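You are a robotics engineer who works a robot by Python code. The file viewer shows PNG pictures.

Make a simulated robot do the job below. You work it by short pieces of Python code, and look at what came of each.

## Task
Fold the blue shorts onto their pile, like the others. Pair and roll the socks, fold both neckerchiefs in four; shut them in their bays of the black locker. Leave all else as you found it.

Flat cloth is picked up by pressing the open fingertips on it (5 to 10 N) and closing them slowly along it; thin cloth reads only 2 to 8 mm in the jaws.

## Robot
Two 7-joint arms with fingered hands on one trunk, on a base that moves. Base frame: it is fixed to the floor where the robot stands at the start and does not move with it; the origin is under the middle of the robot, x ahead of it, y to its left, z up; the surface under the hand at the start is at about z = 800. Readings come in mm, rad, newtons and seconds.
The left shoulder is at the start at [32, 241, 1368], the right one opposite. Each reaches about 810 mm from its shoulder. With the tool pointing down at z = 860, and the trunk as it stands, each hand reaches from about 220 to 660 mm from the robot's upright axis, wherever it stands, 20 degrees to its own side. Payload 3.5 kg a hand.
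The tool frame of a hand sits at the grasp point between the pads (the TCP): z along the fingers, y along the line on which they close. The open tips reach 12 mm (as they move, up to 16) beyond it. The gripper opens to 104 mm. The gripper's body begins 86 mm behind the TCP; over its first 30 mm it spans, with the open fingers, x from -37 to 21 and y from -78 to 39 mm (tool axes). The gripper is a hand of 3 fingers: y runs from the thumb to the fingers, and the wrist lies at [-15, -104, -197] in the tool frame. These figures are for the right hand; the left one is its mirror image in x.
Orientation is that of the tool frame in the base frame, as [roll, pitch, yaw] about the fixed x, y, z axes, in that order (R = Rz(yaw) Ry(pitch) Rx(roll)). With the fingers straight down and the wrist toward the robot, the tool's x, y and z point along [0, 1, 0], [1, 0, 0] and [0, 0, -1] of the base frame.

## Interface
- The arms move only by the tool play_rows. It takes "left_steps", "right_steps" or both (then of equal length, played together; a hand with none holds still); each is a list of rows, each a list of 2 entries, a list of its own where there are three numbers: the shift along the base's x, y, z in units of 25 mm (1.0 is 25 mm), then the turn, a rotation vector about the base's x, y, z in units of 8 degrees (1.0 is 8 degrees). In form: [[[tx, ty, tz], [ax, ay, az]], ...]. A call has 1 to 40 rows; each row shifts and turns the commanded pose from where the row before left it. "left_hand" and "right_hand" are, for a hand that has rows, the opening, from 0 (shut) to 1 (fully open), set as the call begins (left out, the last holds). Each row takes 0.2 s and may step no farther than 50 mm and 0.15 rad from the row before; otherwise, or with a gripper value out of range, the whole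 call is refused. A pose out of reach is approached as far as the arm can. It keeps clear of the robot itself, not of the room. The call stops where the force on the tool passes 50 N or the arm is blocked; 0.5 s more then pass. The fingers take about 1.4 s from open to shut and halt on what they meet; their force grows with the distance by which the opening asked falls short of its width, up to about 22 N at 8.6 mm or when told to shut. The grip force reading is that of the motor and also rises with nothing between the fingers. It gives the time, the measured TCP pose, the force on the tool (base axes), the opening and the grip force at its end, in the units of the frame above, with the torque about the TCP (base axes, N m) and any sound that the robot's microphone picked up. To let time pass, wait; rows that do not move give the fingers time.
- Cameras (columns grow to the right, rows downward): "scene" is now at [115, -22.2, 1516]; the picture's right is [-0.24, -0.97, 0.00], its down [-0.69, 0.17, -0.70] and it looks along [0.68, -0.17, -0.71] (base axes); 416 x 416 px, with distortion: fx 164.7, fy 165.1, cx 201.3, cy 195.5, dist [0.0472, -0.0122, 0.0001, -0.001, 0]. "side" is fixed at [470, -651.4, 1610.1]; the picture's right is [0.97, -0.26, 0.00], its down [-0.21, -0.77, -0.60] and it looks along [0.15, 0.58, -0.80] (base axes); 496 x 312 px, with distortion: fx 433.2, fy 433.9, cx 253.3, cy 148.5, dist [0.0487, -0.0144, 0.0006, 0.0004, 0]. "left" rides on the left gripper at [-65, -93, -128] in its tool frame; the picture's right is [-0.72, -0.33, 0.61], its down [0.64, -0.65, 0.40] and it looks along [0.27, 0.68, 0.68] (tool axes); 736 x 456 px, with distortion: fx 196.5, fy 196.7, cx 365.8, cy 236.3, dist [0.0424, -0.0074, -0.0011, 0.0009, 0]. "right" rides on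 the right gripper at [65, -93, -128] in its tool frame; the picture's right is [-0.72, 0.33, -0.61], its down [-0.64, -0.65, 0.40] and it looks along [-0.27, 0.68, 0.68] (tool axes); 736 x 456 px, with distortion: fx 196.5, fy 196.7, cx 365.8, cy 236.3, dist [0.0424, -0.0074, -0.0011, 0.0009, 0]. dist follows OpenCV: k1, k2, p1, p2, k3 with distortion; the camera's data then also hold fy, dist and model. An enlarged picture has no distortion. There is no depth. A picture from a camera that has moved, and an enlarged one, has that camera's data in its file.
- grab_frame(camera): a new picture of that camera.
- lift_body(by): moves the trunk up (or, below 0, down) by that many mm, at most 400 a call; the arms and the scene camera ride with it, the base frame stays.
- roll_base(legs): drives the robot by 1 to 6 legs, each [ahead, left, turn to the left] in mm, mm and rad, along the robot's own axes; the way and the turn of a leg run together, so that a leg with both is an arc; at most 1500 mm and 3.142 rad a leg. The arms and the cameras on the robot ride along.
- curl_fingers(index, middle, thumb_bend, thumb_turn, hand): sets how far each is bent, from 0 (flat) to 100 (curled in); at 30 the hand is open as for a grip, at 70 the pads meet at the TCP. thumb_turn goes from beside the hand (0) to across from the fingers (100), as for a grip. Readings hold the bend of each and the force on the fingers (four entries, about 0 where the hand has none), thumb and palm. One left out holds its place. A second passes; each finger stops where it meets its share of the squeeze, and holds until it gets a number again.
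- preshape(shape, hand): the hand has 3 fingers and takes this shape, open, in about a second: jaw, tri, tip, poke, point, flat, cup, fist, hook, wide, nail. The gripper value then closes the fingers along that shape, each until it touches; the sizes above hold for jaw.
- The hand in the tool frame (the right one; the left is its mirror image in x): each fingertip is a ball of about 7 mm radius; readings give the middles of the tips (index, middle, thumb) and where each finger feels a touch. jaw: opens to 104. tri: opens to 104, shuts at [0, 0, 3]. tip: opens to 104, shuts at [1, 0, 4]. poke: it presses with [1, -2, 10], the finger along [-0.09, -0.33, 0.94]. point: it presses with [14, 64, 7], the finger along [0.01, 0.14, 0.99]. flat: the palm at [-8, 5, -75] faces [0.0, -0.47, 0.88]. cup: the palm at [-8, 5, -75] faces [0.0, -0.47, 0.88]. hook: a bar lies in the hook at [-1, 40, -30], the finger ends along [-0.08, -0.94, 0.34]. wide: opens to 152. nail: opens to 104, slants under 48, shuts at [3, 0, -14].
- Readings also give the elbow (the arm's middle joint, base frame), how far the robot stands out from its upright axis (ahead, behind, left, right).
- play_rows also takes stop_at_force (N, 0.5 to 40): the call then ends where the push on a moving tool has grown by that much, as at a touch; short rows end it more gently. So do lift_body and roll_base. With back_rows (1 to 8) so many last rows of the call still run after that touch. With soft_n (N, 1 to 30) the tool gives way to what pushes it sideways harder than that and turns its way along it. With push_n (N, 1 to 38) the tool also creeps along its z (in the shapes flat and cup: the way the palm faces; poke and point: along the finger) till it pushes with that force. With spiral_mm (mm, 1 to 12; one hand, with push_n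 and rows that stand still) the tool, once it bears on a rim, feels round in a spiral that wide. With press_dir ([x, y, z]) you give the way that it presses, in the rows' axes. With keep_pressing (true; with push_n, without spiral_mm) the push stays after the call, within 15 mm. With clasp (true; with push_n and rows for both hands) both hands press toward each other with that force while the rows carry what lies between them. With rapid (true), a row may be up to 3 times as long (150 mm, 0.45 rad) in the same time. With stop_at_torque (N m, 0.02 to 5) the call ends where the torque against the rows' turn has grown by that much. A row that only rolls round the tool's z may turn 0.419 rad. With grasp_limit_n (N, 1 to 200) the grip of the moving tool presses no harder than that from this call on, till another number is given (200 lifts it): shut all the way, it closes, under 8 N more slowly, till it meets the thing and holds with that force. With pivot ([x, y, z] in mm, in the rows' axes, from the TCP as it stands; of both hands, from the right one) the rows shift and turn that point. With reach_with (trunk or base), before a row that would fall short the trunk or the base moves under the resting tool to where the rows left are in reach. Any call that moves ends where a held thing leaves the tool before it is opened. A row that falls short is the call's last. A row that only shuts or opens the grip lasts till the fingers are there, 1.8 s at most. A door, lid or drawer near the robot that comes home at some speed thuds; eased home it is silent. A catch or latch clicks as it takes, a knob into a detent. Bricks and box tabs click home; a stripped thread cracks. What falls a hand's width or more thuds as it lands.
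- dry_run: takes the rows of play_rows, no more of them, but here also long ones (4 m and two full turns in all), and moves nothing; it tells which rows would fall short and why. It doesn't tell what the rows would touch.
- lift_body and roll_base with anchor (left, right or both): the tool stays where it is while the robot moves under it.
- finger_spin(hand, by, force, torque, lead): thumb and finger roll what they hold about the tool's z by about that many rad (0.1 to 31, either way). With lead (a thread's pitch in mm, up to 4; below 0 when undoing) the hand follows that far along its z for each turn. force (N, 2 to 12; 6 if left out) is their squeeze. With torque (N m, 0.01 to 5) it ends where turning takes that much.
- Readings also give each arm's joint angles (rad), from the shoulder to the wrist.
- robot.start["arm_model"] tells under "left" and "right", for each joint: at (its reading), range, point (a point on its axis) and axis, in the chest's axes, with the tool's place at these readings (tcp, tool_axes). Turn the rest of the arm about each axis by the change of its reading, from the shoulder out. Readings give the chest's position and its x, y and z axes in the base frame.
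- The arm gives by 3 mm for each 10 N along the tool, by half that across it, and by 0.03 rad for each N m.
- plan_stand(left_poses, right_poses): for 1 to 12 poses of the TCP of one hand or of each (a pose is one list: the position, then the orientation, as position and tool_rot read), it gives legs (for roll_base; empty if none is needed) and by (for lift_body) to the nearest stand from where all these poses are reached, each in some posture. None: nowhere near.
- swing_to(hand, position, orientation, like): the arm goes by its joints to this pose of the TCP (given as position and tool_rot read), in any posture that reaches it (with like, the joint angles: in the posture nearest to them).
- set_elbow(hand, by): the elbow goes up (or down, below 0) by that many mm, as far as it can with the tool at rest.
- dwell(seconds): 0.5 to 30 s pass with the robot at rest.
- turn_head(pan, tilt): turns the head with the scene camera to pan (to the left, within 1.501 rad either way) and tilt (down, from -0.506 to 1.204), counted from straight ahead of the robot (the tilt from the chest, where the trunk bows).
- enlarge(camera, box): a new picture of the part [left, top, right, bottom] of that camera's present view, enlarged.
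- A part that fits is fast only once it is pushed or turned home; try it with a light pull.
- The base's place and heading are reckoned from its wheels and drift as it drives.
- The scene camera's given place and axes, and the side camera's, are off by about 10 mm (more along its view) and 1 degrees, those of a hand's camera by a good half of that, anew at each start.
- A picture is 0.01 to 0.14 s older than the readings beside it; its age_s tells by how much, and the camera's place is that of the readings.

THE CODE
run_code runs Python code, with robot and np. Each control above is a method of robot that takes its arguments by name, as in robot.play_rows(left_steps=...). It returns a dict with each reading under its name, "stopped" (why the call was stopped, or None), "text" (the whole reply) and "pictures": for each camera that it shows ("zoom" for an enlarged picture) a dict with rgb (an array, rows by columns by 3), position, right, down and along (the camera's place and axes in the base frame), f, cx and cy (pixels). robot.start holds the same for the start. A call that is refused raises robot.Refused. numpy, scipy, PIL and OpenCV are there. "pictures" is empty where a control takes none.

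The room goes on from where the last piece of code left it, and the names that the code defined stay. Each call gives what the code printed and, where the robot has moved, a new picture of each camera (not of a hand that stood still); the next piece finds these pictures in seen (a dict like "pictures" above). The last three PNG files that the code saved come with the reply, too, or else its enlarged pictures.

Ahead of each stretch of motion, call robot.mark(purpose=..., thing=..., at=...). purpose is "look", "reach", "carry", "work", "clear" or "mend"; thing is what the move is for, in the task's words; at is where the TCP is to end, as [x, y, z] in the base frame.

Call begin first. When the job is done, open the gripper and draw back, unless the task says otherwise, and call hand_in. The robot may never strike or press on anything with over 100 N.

Request:
begin()

```text
The code runs in /workdir/runs/start0.
t: 0.0
left_position: [346.9, 6.1, 1067.5]
left_tool_rot: [-3.14, 0.0, 1.571]
left_ft_force: [0.4, -0.1, -0.5]
left_ft_torque: [0.01, 0.0, 0.05]
left_grip_width: 103.5
left_grip_force: 0.0
left_shape: jaw
left_bend: [30.0, 30.0, 30.0, 97.0]
left_finger forces: [0.0, 0.0, 0.0, 0.1, 0.1, 0.0]
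left_fingertips: [[-6.3, 58.9, 3.0], [11.0, 59.0, 3.9], [0.4, -58.9, 2.5]]
left_joint angles: [0.267, -0.082, -0.852, 2.176, -0.384, -1.927, 0.653]
left_elbow: [116.5, 191.5, 1082.1]
right_position: [340.3, -372.0, 1060.3]
right_tool_rot: [3.142, -0.001, 1.572]
right_ft_force: [0.4, -0.2, 0.3]
right_ft_torque: [-0.02, -0.02, -0.01]
right_grip_width: 103.5
right_grip_force: 0.0
right_shape: jaw
right_bend: [30.0, 30.0, 30.0, 97.0]
right_finger forces: [0.0, 0.0, 0.0, 0.1, 0.1, 0.0]
right_fingertips: [[6.1, 58.6, 2.2], [-11.7, 58.9, 4.0], [-0.2, -58.8, 2.2]]
right_joint angles: [-0.393, 0.901, 0.328, 2.363, 0.73, -1.279, 0.45]
right_elbow: [-20.1, -483.8, 1194.0]
trunk travel left (down, up): [-463.0, 291.0]
robot x, y, heading: [2.2, 0.8, 0.002]
stands out: [423.0, 240.0, 301.0, 559.0]
chest position: [11.6, -0.7, 1368.9]
chest axes: [[0.9994, 0.0, -0.0343], [0.0, 1.0, 0.0], [0.0343, 0.0, 0.9994]]
head pan, tilt: [-0.244, 0.791]
at 0 s; pictures: scene, right, left, side
```

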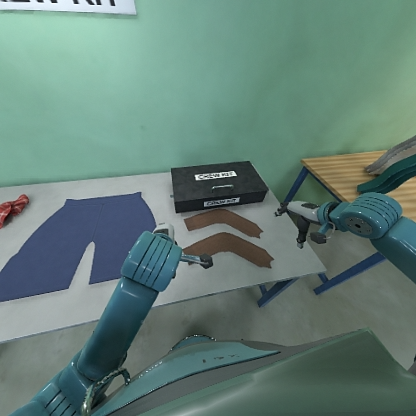

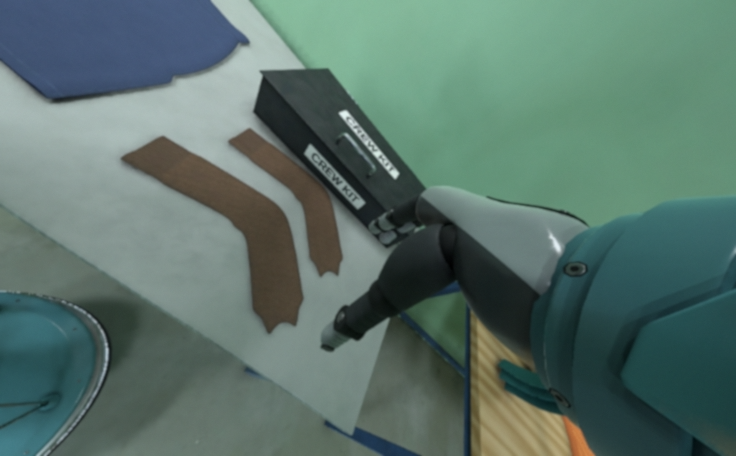

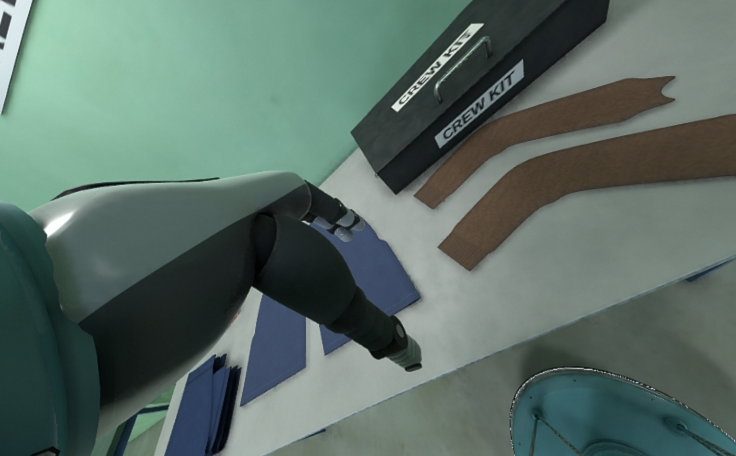

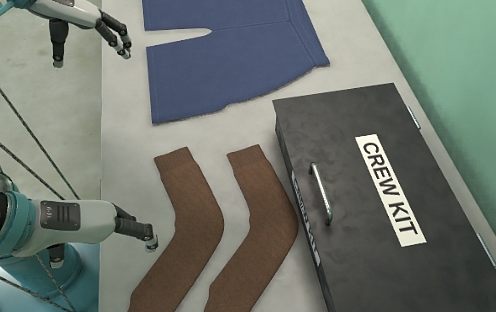

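```python
import numpy as np, cv2, json
from PIL import Image
s=robot.start
print(s.keys())
for k,v in s['pictures'].items():
    print(k,{a:(b if a!='rgb' else b.shape) for a,b in v.items()})
print(s['arm_model'])
print([m for m in dir(robot) if not m.startswith('_')])
r=robot.enlarge(camera='scene',box=[0,120,208,328])
r=robot.enlarge(camera='scene',box=[150,130,350,330])
```

```text
dict_keys(['stopped', 'text', 't', 'left_position', 'left_tool_rot', 'left_ft_force', 'left_ft_torque', 'left_grip_width', 'left_grip_force', 'left_shape', 'left_bend', 'left_finger forces', 'left_fingertips', 'left_joint angles', 'left_elbow', 'right_position', 'right_tool_rot', 'right_ft_force', 'right_ft_torque', 'right_grip_width', 'right_grip_force', 'right_shape', 'right_bend', 'right_finger forces', 'right_fingertips', 'right_joint angles', 'right_elbow', 'trunk travel left (down, up)', 'robot x, y, heading', 'stands out', 'chest position', 'chest axes', 'head pan, tilt', 'pictures', 'arm_model'])
scene {'position': array([ 115. ,  -22.2, 1516. ]), 'right': array([-0.2422, -0.9702,  0.    ]), 'down': array([-0.6892,  0.172 , -0.7039]), 'along': array([ 0.6829, -0.1705, -0.7103]), 'f': 164.7, 'cx': 201.3, 'cy': 195.5, 'fy': 165.1, 'dist': array([ 0.0472, -0.0122,  0.0001, -0.001 ,  0.    ]), 'model': 'radial', 'age_s': 0.05, 'rgb': (416, 416, 3)}
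right {'position': array([ 248.5, -305.3, 1190. ]), 'right': array([ 0.3271, -0.7178,  0.6147]), 'down': array([-0.6517, -0.6424, -0.4032]), 'along': array([ 0.6843, -0.2687, -0.6779]), 'f': 196.5, 'cx': 365.8, 'cy': 236.3, 'fy': 196.7, 'dist': array([ 0.0424, -0.0074, -0.0011,  0.0009,  0.    ]), 'model': 'radial', 'age_s': 0.021, 'rgb': (456, 736, 3)}
left {'position': array([ 254.8,  -57.8, 1196.1]), 'right': array([-0.3273, -0.7189, -0.6132]), 'down': array([-0.6519,  0.6416, -0.4041]), 'along': array([ 0.6839,  0.2675, -0.6787]), 'f': 196.5, 'cx': 365.8, 'cy': 236.3, 'fy': 196.7, 'dist': array([ 0.0424, -0.0074, -0.0011,  0.0009,  0.    ]), 'model': 'radial', 'age_s': 0.039, 'rgb': (456, 736, 3)}
side {'position': array([ 470. , -651.4, 1610.1]), 'right': array([ 0.9662, -0.2578,  0.    ]), 'down': array([-0.2066, -0.7741, -0.5984]), 'along': array([ 0.1543,  0.5782, -0.8012]), 'f': 433.2, 'cx': 253.3, 'cy': 148.5, 'fy': 433.9, 'dist': array([ 0.0487, -0.0144,  0.0006,  0.0004,  0.    ]), 'model': 'radial', 'age_s': 0.035, 'rgb': (312, 496, 3)}
{'left': {'at': [0.26686, -0.08238, -0.8519, 2.17695, -0.38485, -1.92754, 0.6531], 'range': [[-1.15192, 2.96706], [-0.40143, 2.56563], [-2.56563, 2.56563], [0.03491, 2.51327], [-2.86234, 2.86234], [-2.00713, 2.00713], [-3.00197, 3.00197]], 'point': [[20.0, 173.5, 0.0], [20.0, 240.5, 0.0], [43.8, 233.1, -87.0], [117.1, 194.1, -283.2], [165.4, 129.2, -236.2], [233.3, 21.4, -96.2], [267.9, 21.4, -139.0]], 'axis': [[0.0, -1.0, 0.0], [0.9646, 0.0, 0.2637], [-0.2628, 0.0823, 0.9613], [-0.7402, -0.6564, -0.1462], [-0.359, 0.5695, -0.7395], [-0.4726, -0.7941, -0.3822], [-0.6288, 0.0, 0.7776]], 'slides': [False, False, False, False, False, False, False], 'tcp': [344.5, 6.3, -289.8], 'tool_axes': [[0.0, 1.0, 0.0], [0.9994, 0.0, 0.0342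], [0.0342, 0.0, -0.9994]]}, 'right': {'at': [-0.392, 0.90111, 0.32795, 2.36335, 0.72885, -1.27933, 0.45029], 'range': [[-1.15192, 2.96706], [-0.40143, 2.56563], [-2.56563, 2.56563], [0.03491, 2.51327], [-2.86234, 2.86234], [-2.00713, 2.00713], [-3.00197, 3.00197]], 'point': [[20.0, -173.5, 0.0], [20.0, -240.5, 0.0], [-1.5, -311.5, -51.9], [-23.6, -482.7, -176.7], [67.3, -465.4, -162.5], [228.3, -386.3, -102.3], [262.9, -386.3, -145.0]], 'axis': [[0.0, -1.0, 0.0], [-0.9241, 0.0, 0.3821], [-0.2372, -0.784, -0.5736], [-0.014, -0.5877, 0.809], [0.8509, 0.4179, 0.3183], [0.3393, -0.8998, 0.2744], [0.6287, 0.0, -0.7776]], 'slides': [False, False, False, False, False, False, False], 'tcp': [339.5, -371.2, -295.8], 'tool_axes': [[-0.0009, 1.0, -0.0008], [0.9994, 0.0009, 0.0342], [0.0342, -0.0007, -0.9994]]}}
['Refused', 'start']
at 0 s; pictures: 002_zoom.png, 003_zoom.png
```

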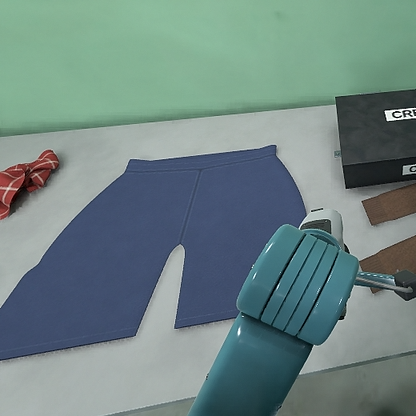

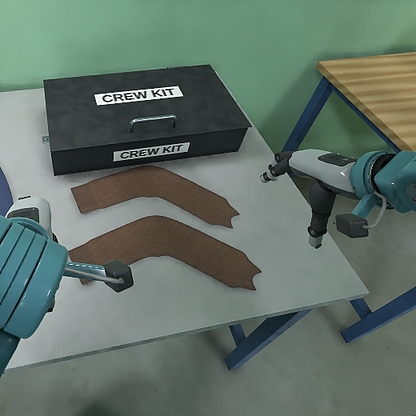

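```python
import os
def save(img,name,scale=1):
    im=Image.fromarray(np.asarray(img).astype(np.uint8))
    if scale!=1: im=im.resize((int(im.width*scale),int(im.height*scale)),Image.LANCZOS)
    im.save(name)
P0={k:v for k,v in robot.start['pictures'].items()}
robot.mark(purpose='look',thing='pile of shorts and neckerchiefs',at=[347,6,1067])
r=robot.turn_head(pan=0.85,tilt=0.7)
print(r['text'])
P1=r['pictures']
print(P1.keys())
```

```text
t: 1.7
left_position: [346.9, 6.1, 1067.5]
left_tool_rot: [-3.14, 0.0, 1.571]
left_ft_force: [0.2, 0.0, 0.7]
left_ft_torque: [0.01, 0.02, 0.02]
left_grip_width: 103.5
left_grip_force: 0.1
left_shape: jaw
left_bend: [30.0, 30.0, 30.0, 97.0]
left_finger forces: [0.0, 0.0, 0.0, 0.1, 0.0, 0.0]
left_fingertips: [[-6.3, 58.9, 3.0], [11.0, 59.0, 3.9], [0.4, -58.9, 2.5]]
left_joint angles: [0.267, -0.082, -0.852, 2.176, -0.384, -1.927, 0.653]
left_elbow: [116.5, 191.5, 1082.1]
right_position: [340.3, -372.0, 1060.3]
right_tool_rot: [3.142, -0.001, 1.572]
right_ft_force: [-0.3, -0.1, 0.5]
right_ft_torque: [-0.01, 0.02, 0.04]
right_grip_width: 103.5
right_grip_force: 0.1
right_shape: jaw
right_bend: [30.0, 30.0, 30.0, 97.0]
right_finger forces: [0.0, 0.1, 0.1, 0.0, 0.0, 0.1]
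right_fingertips: [[6.1, 58.6, 2.2], [-11.7, 58.9, 4.0], [-0.2, -58.8, 2.2]]
right_joint angles: [-0.393, 0.901, 0.328, 2.363, 0.73, -1.279, 0.45]
right_elbow: [-20.1, -483.8, 1194.0]
trunk travel left (down, up): [-463.0, 291.0]
robot x, y, heading: [2.2, 0.8, 0.002]
stands out: [423.0, 240.0, 301.0, 559.0]
chest position: [11.6, -0.7, 1368.9]
chest axes: [[0.9994, 0.0, -0.0343], [0.0, 1.0, 0.0], [0.0343, 0.0, 0.9994]]
head pan, tilt: [0.848, 0.698]
dict_keys([])
at 2 s; pictures: scene, side
```

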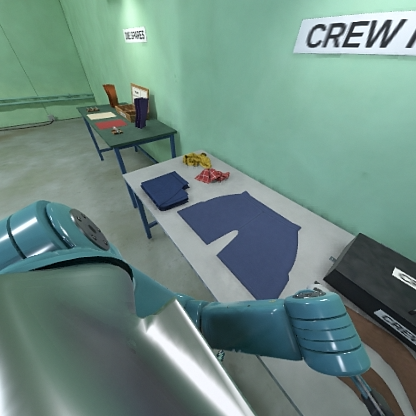

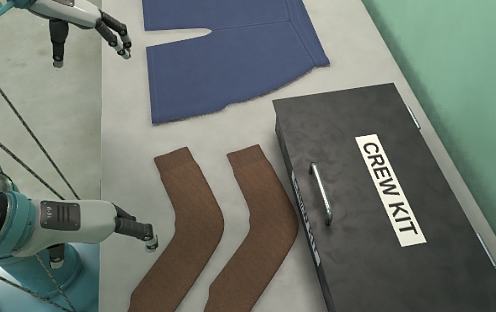

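```python
P1=dict(seen)
print({a:(b if a!='rgb' else b.shape) for a,b in P1['scene'].items()})
Z1=robot.enlarge(camera='scene',box=[130,135,240,245])['pictures']['zoom']
Z2=robot.enlarge(camera='scene',box=[175,140,240,205])['pictures']['zoom']
Z3=robot.enlarge(camera='scene',box=[130,155,200,225])['pictures']['zoom']
print({a:(b if a!='rgb' else b.shape) for a,b in Z1.items()})
```

```text
{'position': array([  89.9,   72.4, 1524.6]), 'right': array([ 0.7496, -0.6619,  0.    ]), 'down': array([-0.4258, -0.4822, -0.7656]), 'along': array([ 0.5068,  0.5739, -0.6433]), 'f': 164.7, 'cx': 201.3, 'cy': 195.5, 'fy': 165.1, 'dist': array([ 0.0472, -0.0122,  0.0001, -0.001 ,  0.    ]), 'model': 'radial', 'age_s': 0.041, 'rgb': (416, 416, 3)}
{'position': array([  89.9,   72.4, 1524.6]), 'right': array([ 0.7496, -0.6619,  0.    ]), 'down': array([-0.4258, -0.4822, -0.7656]), 'along': array([ 0.5068,  0.5739, -0.6433]), 'f': 626.7, 'cx': 268.8, 'cy': 228.4, 'age_s': 0.041, 'rgb': (416, 416, 3)}
at 2 s; pictures: 006_zoom.png, 007_zoom.png, 008_zoom.png
```

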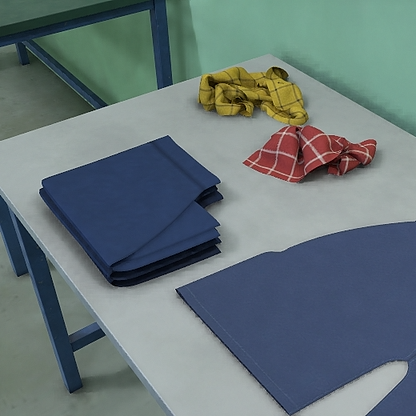

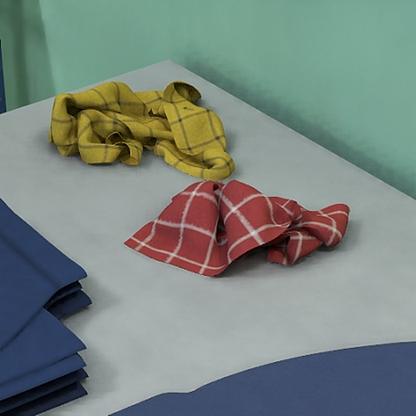

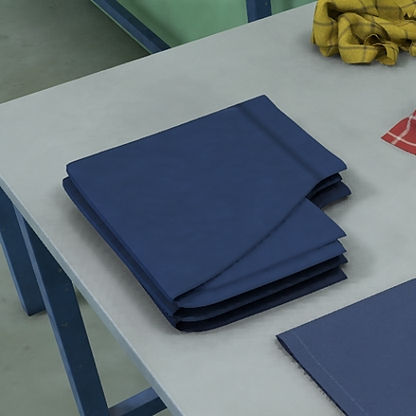

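```python
def camK(p):
    return np.array([[p['f'],0,p['cx']],[0,p.get('fy',p['f']),p['cy']],[0,0,1.]]), np.array(p.get('dist',np.zeros(5)),float)
def camR(p): return np.array([p['right'],p['down'],p['along']],float)
def ray(p,u,v):
    K,d=camK(p)
    n=cv2.undistortPointsIter(np.array([[[u,v]]],float),K,d,None,None,(cv2.TERM_CRITERIA_COUNT|cv2.TERM_CRITERIA_EPS,100,1e-9))[0,0]
    w=camR(p).T@np.array([n[0],n[1],1.]); return np.array(p['position'],float),w/np.linalg.norm(w)
def onz(p,u,v,z=800):
    o,w=ray(p,u,v); return o+w*(z-o[2])/w[2]
def proj(p,X):
    X=np.atleast_2d(np.array(X,float)); K,d=camK(p)
    c=(X-p['position'])@camR(p).T
    x=c[:,0]/c[:,2]; y=c[:,1]/c[:,2]; r2=x*x+y*y
    k=1+d[0]*r2+d[1]*r2**2+d[4]*r2**3
    xd=x*k+2*d[2]*x*y+d[3]*(r2+2*x*x); yd=y*k+d[2]*(r2+2*y*y)+2*d[3]*x*y
    uv=np.stack([K[0,0]*xd+K[0,2],K[1,1]*yd+K[1,2]],1)
    uv[(c[:,2]<=0)|(r2>5)]=-1e4
    return uv
def tri(obs):
    A=np.zeros((3,3));b=np.zeros(3);rs=[]
    for p,u,v in obs:
        o,w=ray(p,u,v);M=np.eye(3)-np.outer(w,w);A+=M;b+=M@o;rs.append((o,M))
    X=np.linalg.solve(A,b); return X,[round(float(np.linalg.norm(M@(X-o))),1) for o,M in rs]
def ortho(p,xr,yr,z=800,s=1.0,grid=100,name=None,marks=None):
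    # picture: up = +x, left = +y ; s px per mm
    H=int((xr[1]-xr[0])*s);W=int((yr[1]-yr[0])*s)
    xs=xr[1]-(np.arange(H)+.5)/s; ys=yr[1]-(np.arange(W)+.5)/s
    XX,YY=np.meshgrid(xs,ys,indexing='ij')
    uv=proj(p,np.stack([XX.ravel(),YY.ravel(),np.full(XX.size,z)],1)).astype(np.float32)
    im=cv2.remap(np.ascontiguousarray(p['rgb']).astype(np.uint8),uv[:,0].reshape(H,W),uv[:,1].reshape(H,W),cv2.INTER_CUBIC)
    if grid:
        ov=im.copy()
        for x in range(int(np.ceil(xr[0]/grid))*grid,int(xr[1])+1,grid):
            r=int((xr[1]-x)*s);cv2.line(ov,(0,r),(W,r),(255,255,0),1)
        for y in range(int(np.ceil(yr[0]/grid))*grid,int(yr[1])+1,grid):
            c=int((yr[1]-y)*s);cv2.line(ov,(c,0),(c,H),(255,255,0),1)
        im=cv2.addWeighted(ov,.35,im,.65,0)
        for x in range(int(np.ceil(xr[0]/grid))*grid,int(xr[1])+1,grid):
            r=int((xr[1]-x)*s);cv2.putText(im,str(x),(2,r-2),0,.4,(255,255,0),1,cv2.LINE_AA)
        for y in range(int(np.ceil(yr[0]/grid))*grid,int(yr[1])+1,grid):
            c=int((yr[1]-y)*s);cv2.putText(im,str(y),(c+2,12),0,.4,(255,255,0),1,cv2.LINE_AA)
    for m in (marks or []):
        cv2.drawMarker(im,(int((yr[1]-m[1])*s),int((xr[1]-m[0])*s)),(255,0,255),cv2.MARKER_CROSS,10,1)
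    if name: Image.fromarray(im).save(name)
    return im
ortho(P0['scene'],(250,1050),(-600,900),800,0.8,name='o0.png')
ortho(P1['scene'],(250,1050),(0,1500),800,0.8,name='o1.png')
ortho(P0['side'],(250,1050),(-600,900),800,0.8,name='o2.png')
```

```text
at 2 s; pictures: o0.png, o1.png, o2.png
```

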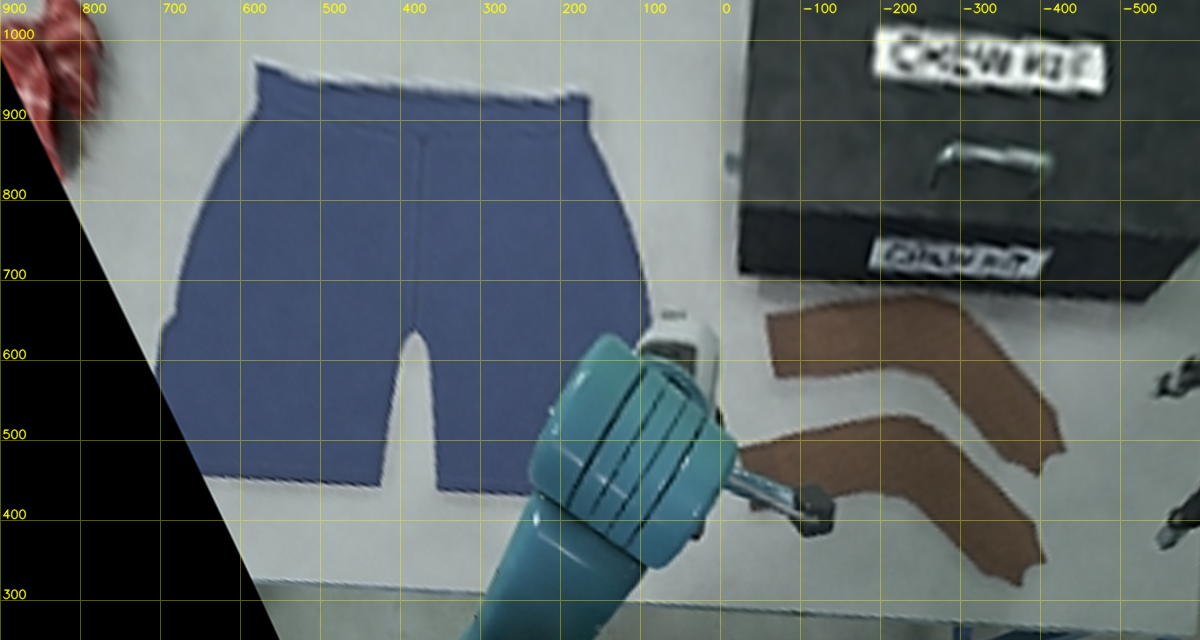

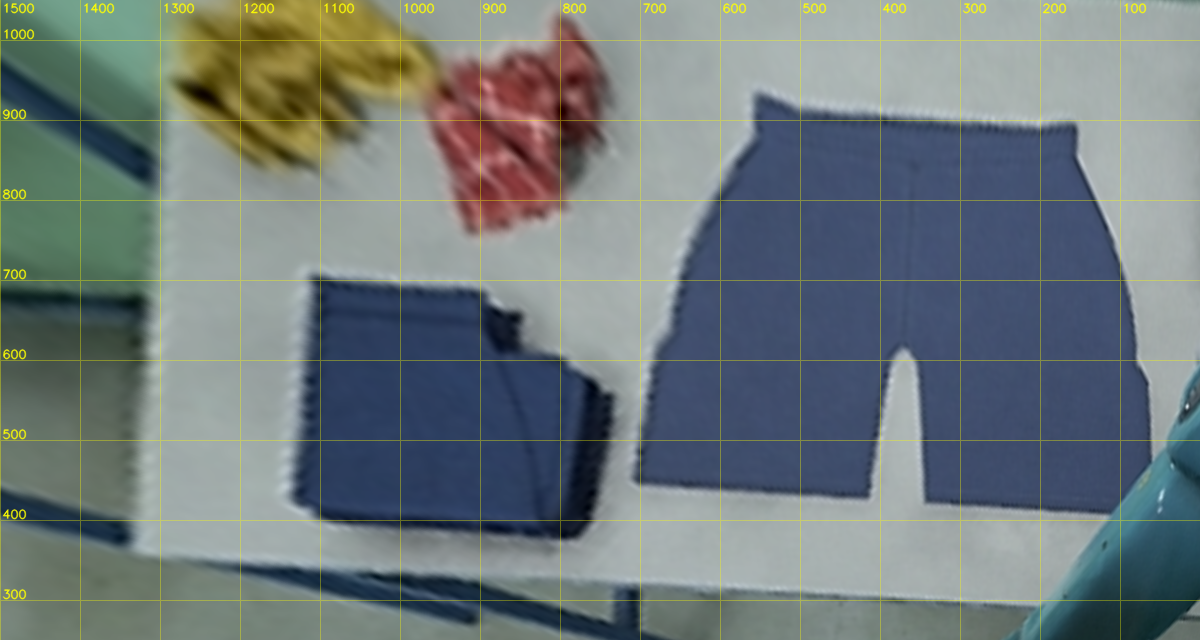

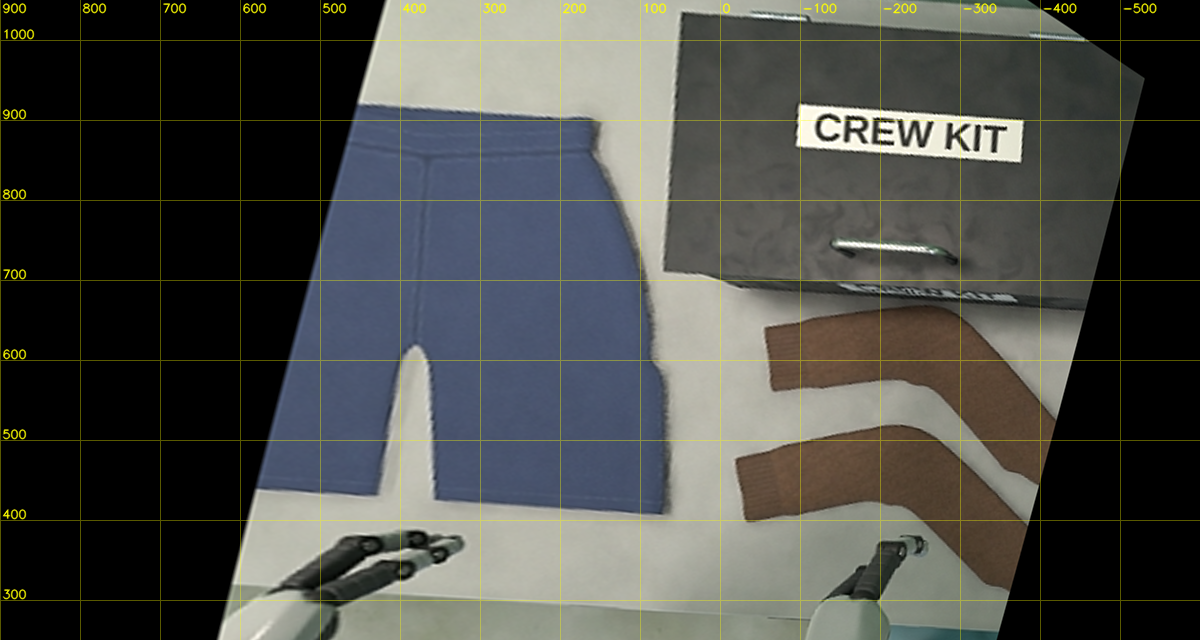

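```python
def zoom(cam,box):
    return robot.enlarge(camera=cam,box=[float(b) for b in box])['pictures']['zoom']
def zoom_at(cam,X,half,p=None):
    p=p or robot.grab_frame(camera=cam)['pictures'][cam]
    u,v=proj(p,X)[0];H,W=p['rgb'].shape[:2]
    hx=half*W/min(H,W);hy=half*H/min(H,W)
    u=min(max(u,hx),W-hx);v=min(max(v,hy),H-hy)
    return zoom(cam,[u-hx,v-hy,u+hx,v+hy])
za=zoom('scene',[135,165,195,215]); save(za['rgb'],'a.png',2)
zb=zoom('scene',[310,230,416,336]); save(zb['rgb'],'b.png',2)
zc=zoom('side',[250,60,496,312]); save(zc['rgb'],'c.png',2)
print(za['rgb'].shape,zc['rgb'].shape)
```

```text
(416, 416, 3) (312, 496, 3)
at 2 s; pictures: a.png, b.png, c.png
```

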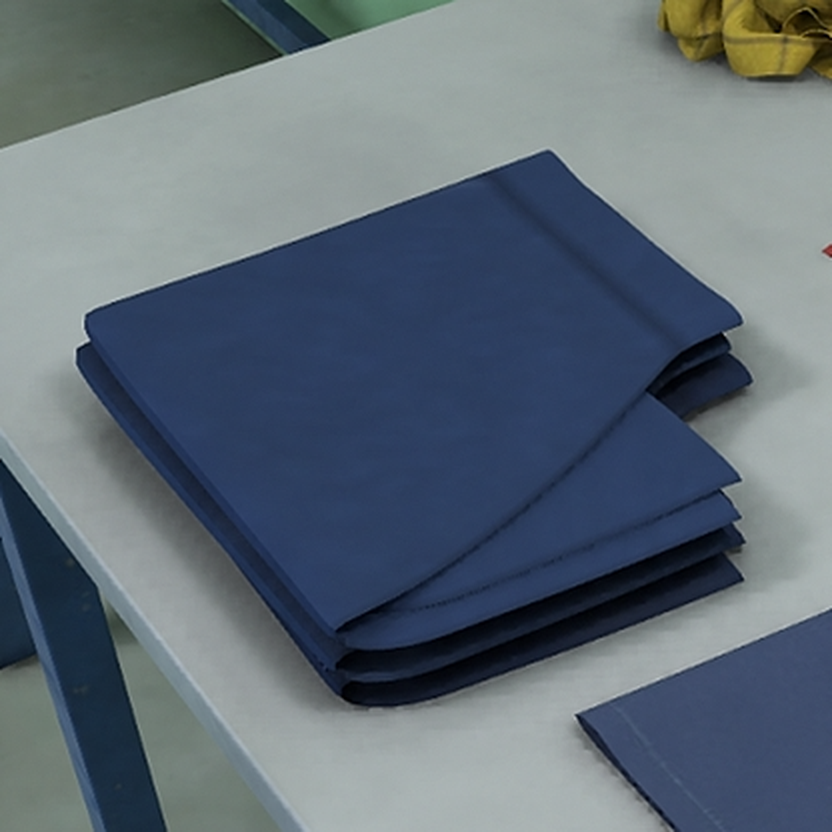

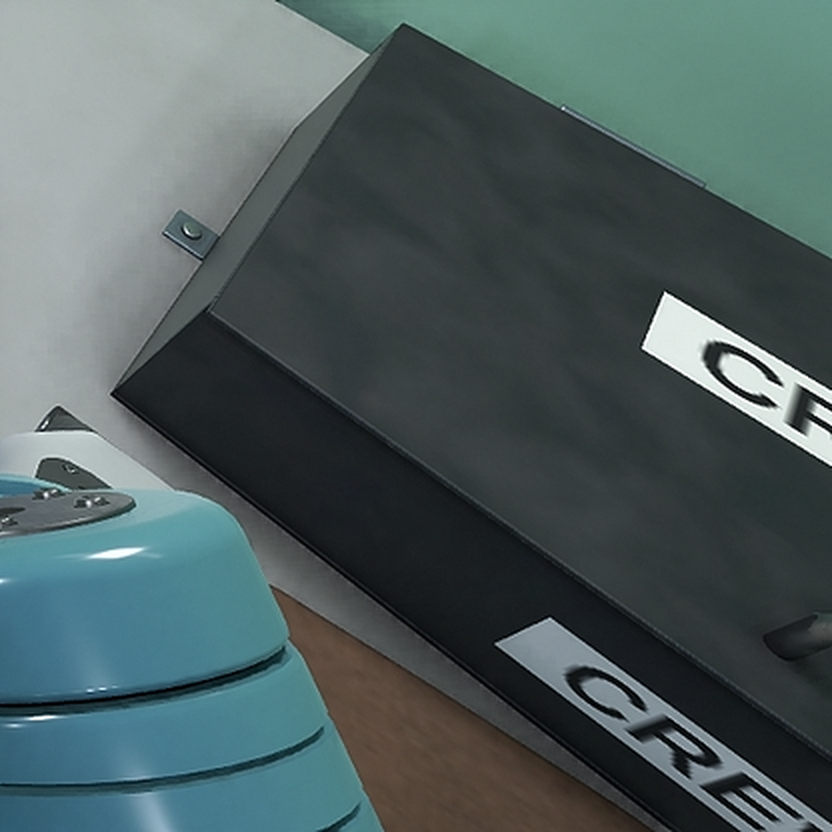

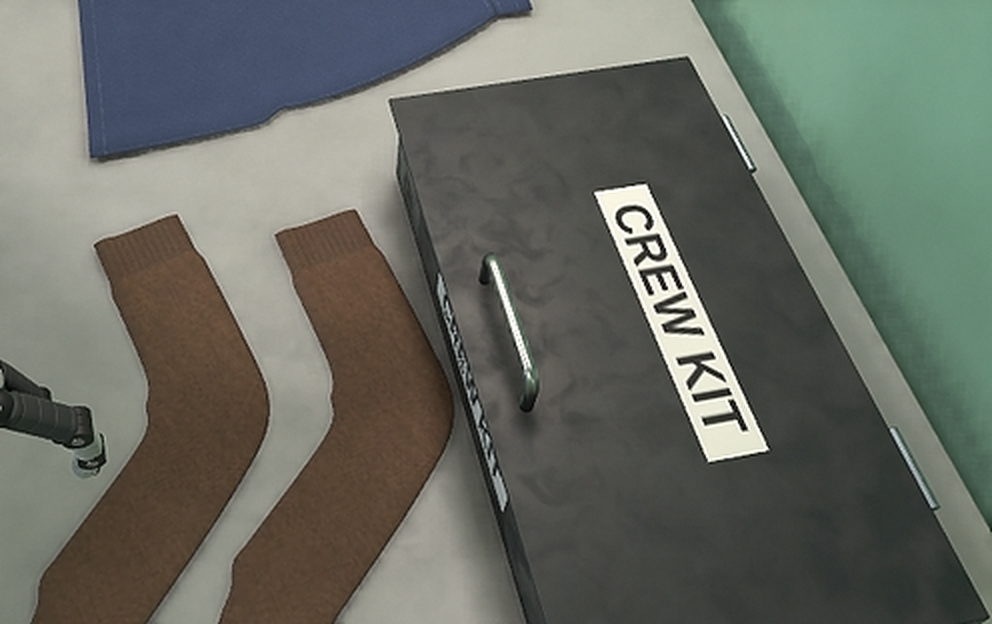

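```python
from scipy.spatial.transform import Rotation as Rot
def Rm(rpy): return Rot.from_euler('xyz',rpy).as_matrix()
def rpy(R): return [float(a) for a in Rot.from_matrix(R).as_euler('xyz')]
RD=np.array([[0,1,0],[1,0,0],[0,0,-1.]]).T
def ori(yaw=0,lean=0,roll=0):
    # yaw about z (deg, + to the left), lean: fingers point forward (deg), roll: about the forward axis
    return Rot.from_euler('z',yaw,degrees=True).as_matrix()@Rot.from_euler('x',roll,degrees=True).as_matrix()@Rot.from_euler('y',-lean,degrees=True).as_matrix()@RD
def pose(p,R): return [float(a) for a in p]+rpy(R)
for x in (600,700,800,900):
  for lean in (0,25):
    try:
        r=robot.plan_stand(left_poses=[pose([x,560,805],ori(0,lean))],right_poses=[pose([x,165,805],ori(0,lean))])
        print(x,lean,r['text'] if isinstance(r,dict) else r)
    except Exception as e: print(x,lean,e)
print(r)
```

```text
600 0 legs: [[75.0, 75.0, 0.0]]
by: -300.0
600 25 legs: [[0.0, 75.0, 0.0]]
by: -300.0
700 0 legs: [[150.0, 150.0, 0.0]]
by: -200.0
700 25 legs: [[75.0, 150.0, 0.0]]
by: -300.0
800 0 legs: [[225.0, 225.0, 0.0]]
by: -200.0
800 25 legs: [[225.0, 225.0, 0.0]]
by: -200.0
900 0 legs: [[225.0, 375.0, 0.0]]
by: -200.0
900 25 legs: [[225.0, 375.0, 0.0]]
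by: -200.0
{'stopped': None, 'text': 'legs: [[225.0, 375.0, 0.0]]\nby: -200.0', 'legs': [[225.0, 375.0, 0.0]], 'by': -200.0, 'pictures': {}}
at 2 s; pictures: scene, side
```

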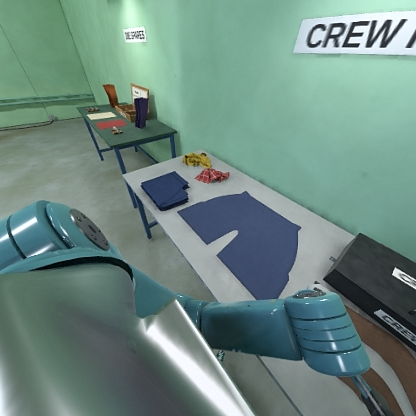

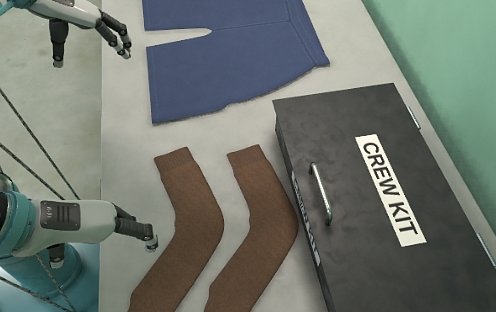

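```python
za=zoom('side',[0,60,200,312]); save(za['rgb'],'a.png',2)
pl=robot.grab_frame(camera='left')['pictures']['left']; pr=robot.grab_frame(camera='right')['pictures']['right']
save(pl['rgb'],'b.png',1.6); save(pr['rgb'],'c.png',1.6)
```

```text
at 2 s; pictures: a.png, b.png, c.png
```

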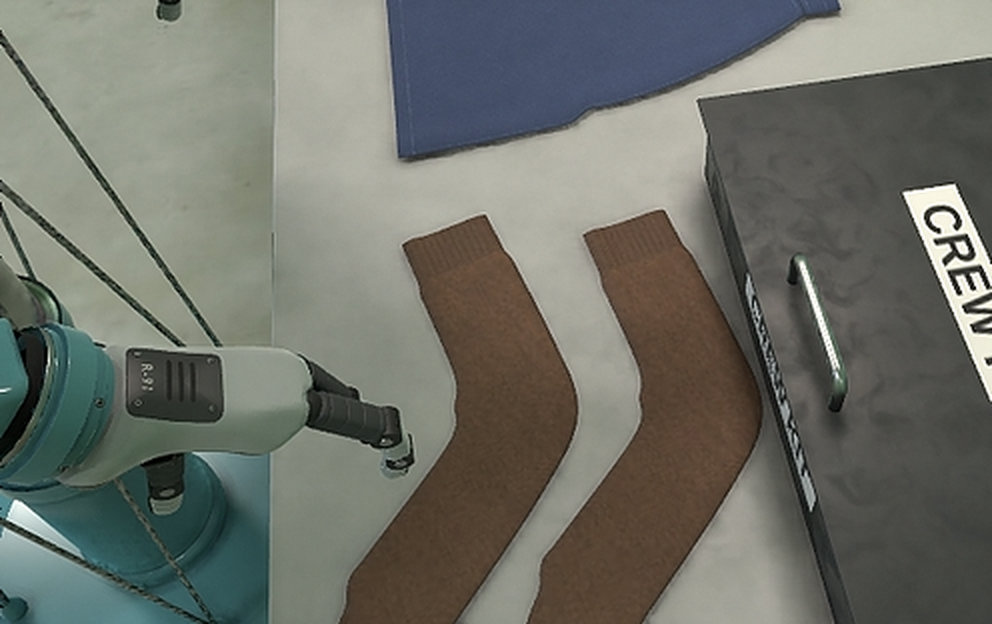

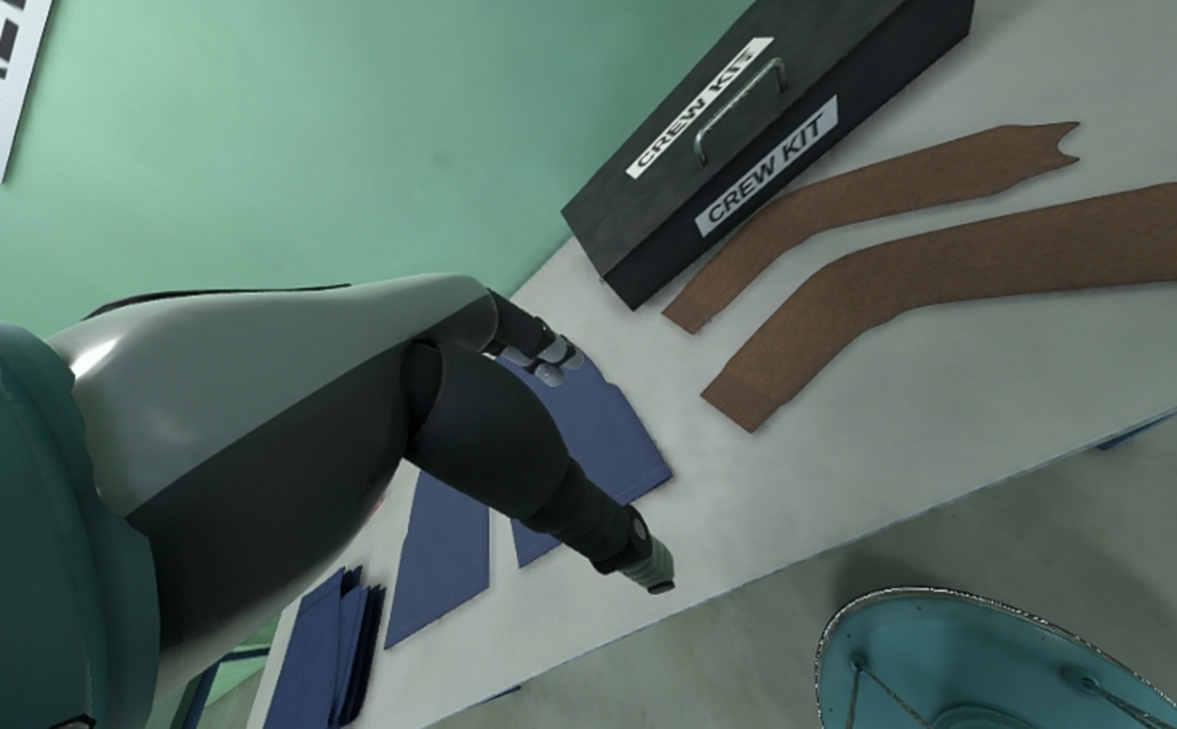

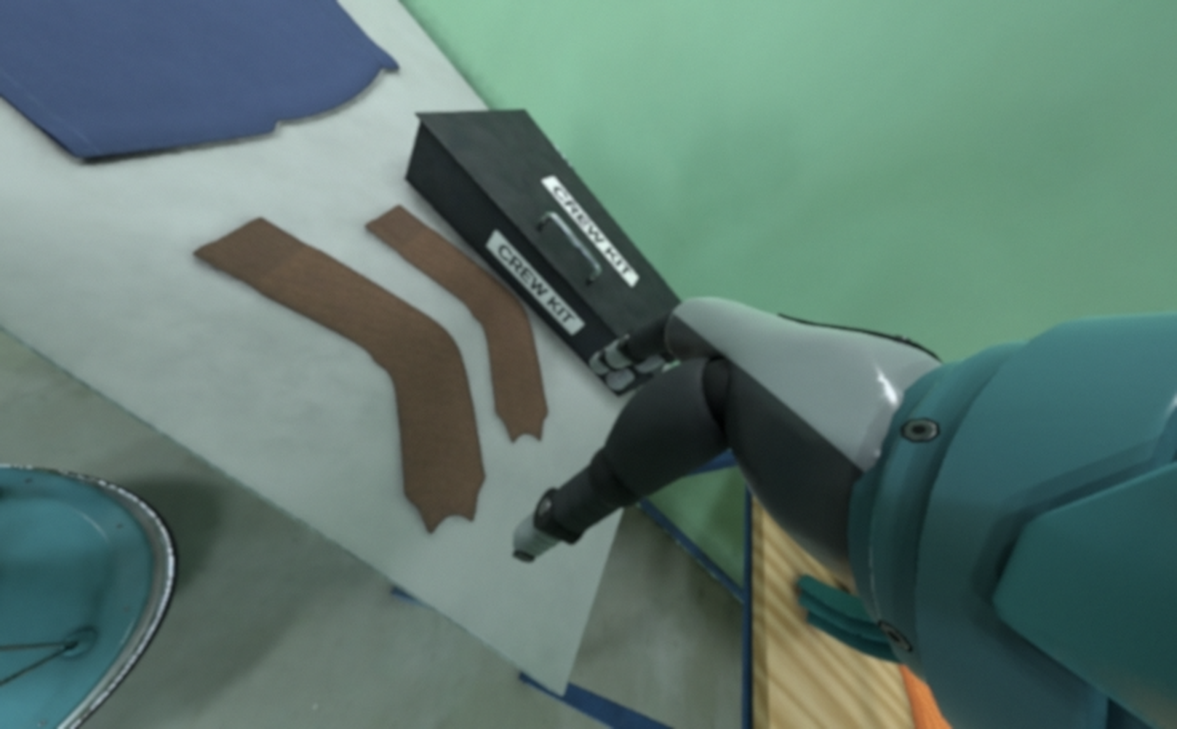

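```python
import time
CAL={}   # camera name -> (rotvec in camera frame, shift in camera frame)
def fix(p,cam):
    q=dict(p); q['cam']=cam; q['raw']={k:np.array(p[k],float) for k in('position','right','down','along')} if 'raw' not in p else p['raw']
    R=np.array([q['raw']['right'],q['raw']['down'],q['raw']['along']]); pos=q['raw']['position']
    if cam in CAL:
        w,t=CAL[cam]; pos=pos+R.T@t; R=Rot.from_rotvec(w).as_matrix().T@R
    q['position']=pos;q['right'],q['down'],q['along']=R
    return q
def grab(cam): return fix(robot.grab_frame(camera=cam)['pictures'][cam],cam)
def zoom(cam,box): return fix(robot.enlarge(camera=cam,box=[float(b) for b in box])['pictures']['zoom'],cam)
def zoom_at(cam,X,half,p=None):
    p=p or grab(cam)
    u,v=proj(p,X)[0];H,W=p['rgb'].shape[:2]
    hx=half*W/min(H,W);hy=half*H/min(H,W)
    u=min(max(u,hx),W-hx);v=min(max(v,hy),H-hy)
    return zoom(cam,[u-hx,v-hy,u+hx,v+hy])
def tiles(cam,xr,yr,z=800,mag=4):
    p=grab(cam);H,W=p['rgb'].shape[:2]
    g=np.array([[x,y,z] for x in np.linspace(*xr,25) for y in np.linspace(*yr,25)])
    uv=proj(p,g); ok=(uv[:,0]>=0)&(uv[:,0]<W)&(uv[:,1]>=0)&(uv[:,1]<H); uv=uv[ok]
    tw,th=W/mag,H/mag; out=[p]
    if len(uv)==0: return out
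    def cs(lo,hi,t,M):
        n=max(1,int(np.ceil((hi-lo)/(t*.85)))); c=lo+(np.arange(n)+.5)*(hi-lo)/n
        return np.clip(c,t/2,M-t/2)
    for cu in cs(uv[:,0].min(),uv[:,0].max(),tw,W):
        for cv in cs(uv[:,1].min(),uv[:,1].max(),th,H):
            if np.any((abs(uv[:,0]-cu)<tw/2)&(abs(uv[:,1]-cv)<th/2)):
                out.append(zoom(cam,[cu-tw/2,cv-th/2,cu+tw/2,cv+th/2]))
    return out
def drawgrid(im,xr,yr,s,grid,marks=None):
    H,W=im.shape[:2]
    if grid:
        ov=im.copy()
        X=range(int(np.ceil(xr[0]/grid))*grid,int(xr[1])+1,grid);Y=range(int(np.ceil(yr[0]/grid))*grid,int(yr[1])+1,grid)
        for x in X: r=int((xr[1]-x)*s);cv2.line(ov,(0,r),(W,r),(0,255,255),1)
        for y in Y: c=int((yr[1]-y)*s);cv2.line(ov,(c,0),(c,H),(0,255,255),1)
        im=cv2.addWeighted(ov,.3,im,.7,0)
        for x in X: cv2.putText(im,str(x),(2,int((xr[1]-x)*s)-2),0,.42,(255,255,0),1,cv2.LINE_AA)
        for y in Y: cv2.putText(im,str(y),(int((yr[1]-y)*s)+2,12),0,.42,(255,255,0),1,cv2.LINE_AA)
    for m in (marks if marks is not None else []):
        cv2.drawMarker(im,(int((yr[1]-m[1])*s),int((xr[1]-m[0])*s)),(255,0,255),cv2.MARKER_CROSS,12,1)
    return im
def mosaic(T,xr,yr,z=800,s=1.5,grid=50,name=None,marks=None,gamma=1.0):
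    H=int((xr[1]-xr[0])*s);W=int((yr[1]-yr[0])*s)
    xs=xr[1]-(np.arange(H)+.5)/s; ys=yr[1]-(np.arange(W)+.5)/s
    XX,YY=np.meshgrid(xs,ys,indexing='ij');G=np.stack([XX.ravel(),YY.ravel(),np.full(XX.size,z)],1)
    acc=np.zeros((H,W,3));ws=np.zeros((H,W))+1e-12
    for i,p in enumerate(T):
        p=fix(p,p['cam']);uv=proj(p,G).astype(np.float32);h,w=p['rgb'].shape[:2]
        u=uv[:,0].reshape(H,W);v=uv[:,1].reshape(H,W)
        wt=np.clip(np.minimum(np.minimum(u,w-1-u),np.minimum(v,h-1-v)),0,30)*(1e-4 if (i==0 and len(T)>1) else 1)
        acc+=cv2.remap(np.ascontiguousarray(p['rgb']).astype(np.uint8),u,v,cv2.INTER_CUBIC)*wt[...,None];ws+=wt
    im=(255*np.clip(acc/ws[...,None]/255,0,1)**gamma).astype(np.uint8)
    im=drawgrid(im,xr,yr,s,grid,marks)
    if name: Image.fromarray(im).save(name)
    return im
def top(cam,xr,yr,z=800,s=1.5,mag=4,name='top.png',grid=50,marks=None,gamma=1.0):
    T=tiles(cam,xr,yr,z,mag); mosaic(T,xr,yr,z,s,grid,name,marks,gamma); return T
t0=time.time()
T1=top('scene',(280,1100),(0,1350),s=1.0,name='a.png',grid=100);print(len(T1),time.time()-t0)
TS=top('side',(250,1050),(-550,600),s=1.2,mag=2,name='b.png',grid=100)
TL=top('left',(250,1050),(-550,600),s=1.2,mag=3,name='c.png',grid=100)
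TR=tiles('right',(250,1050),(-550,600),mag=3)
print(time.time()-t0)
```

```text
10 10.675178527832031
51.46095943450928
at 2 s; pictures: a.png, b.png, c.png
```

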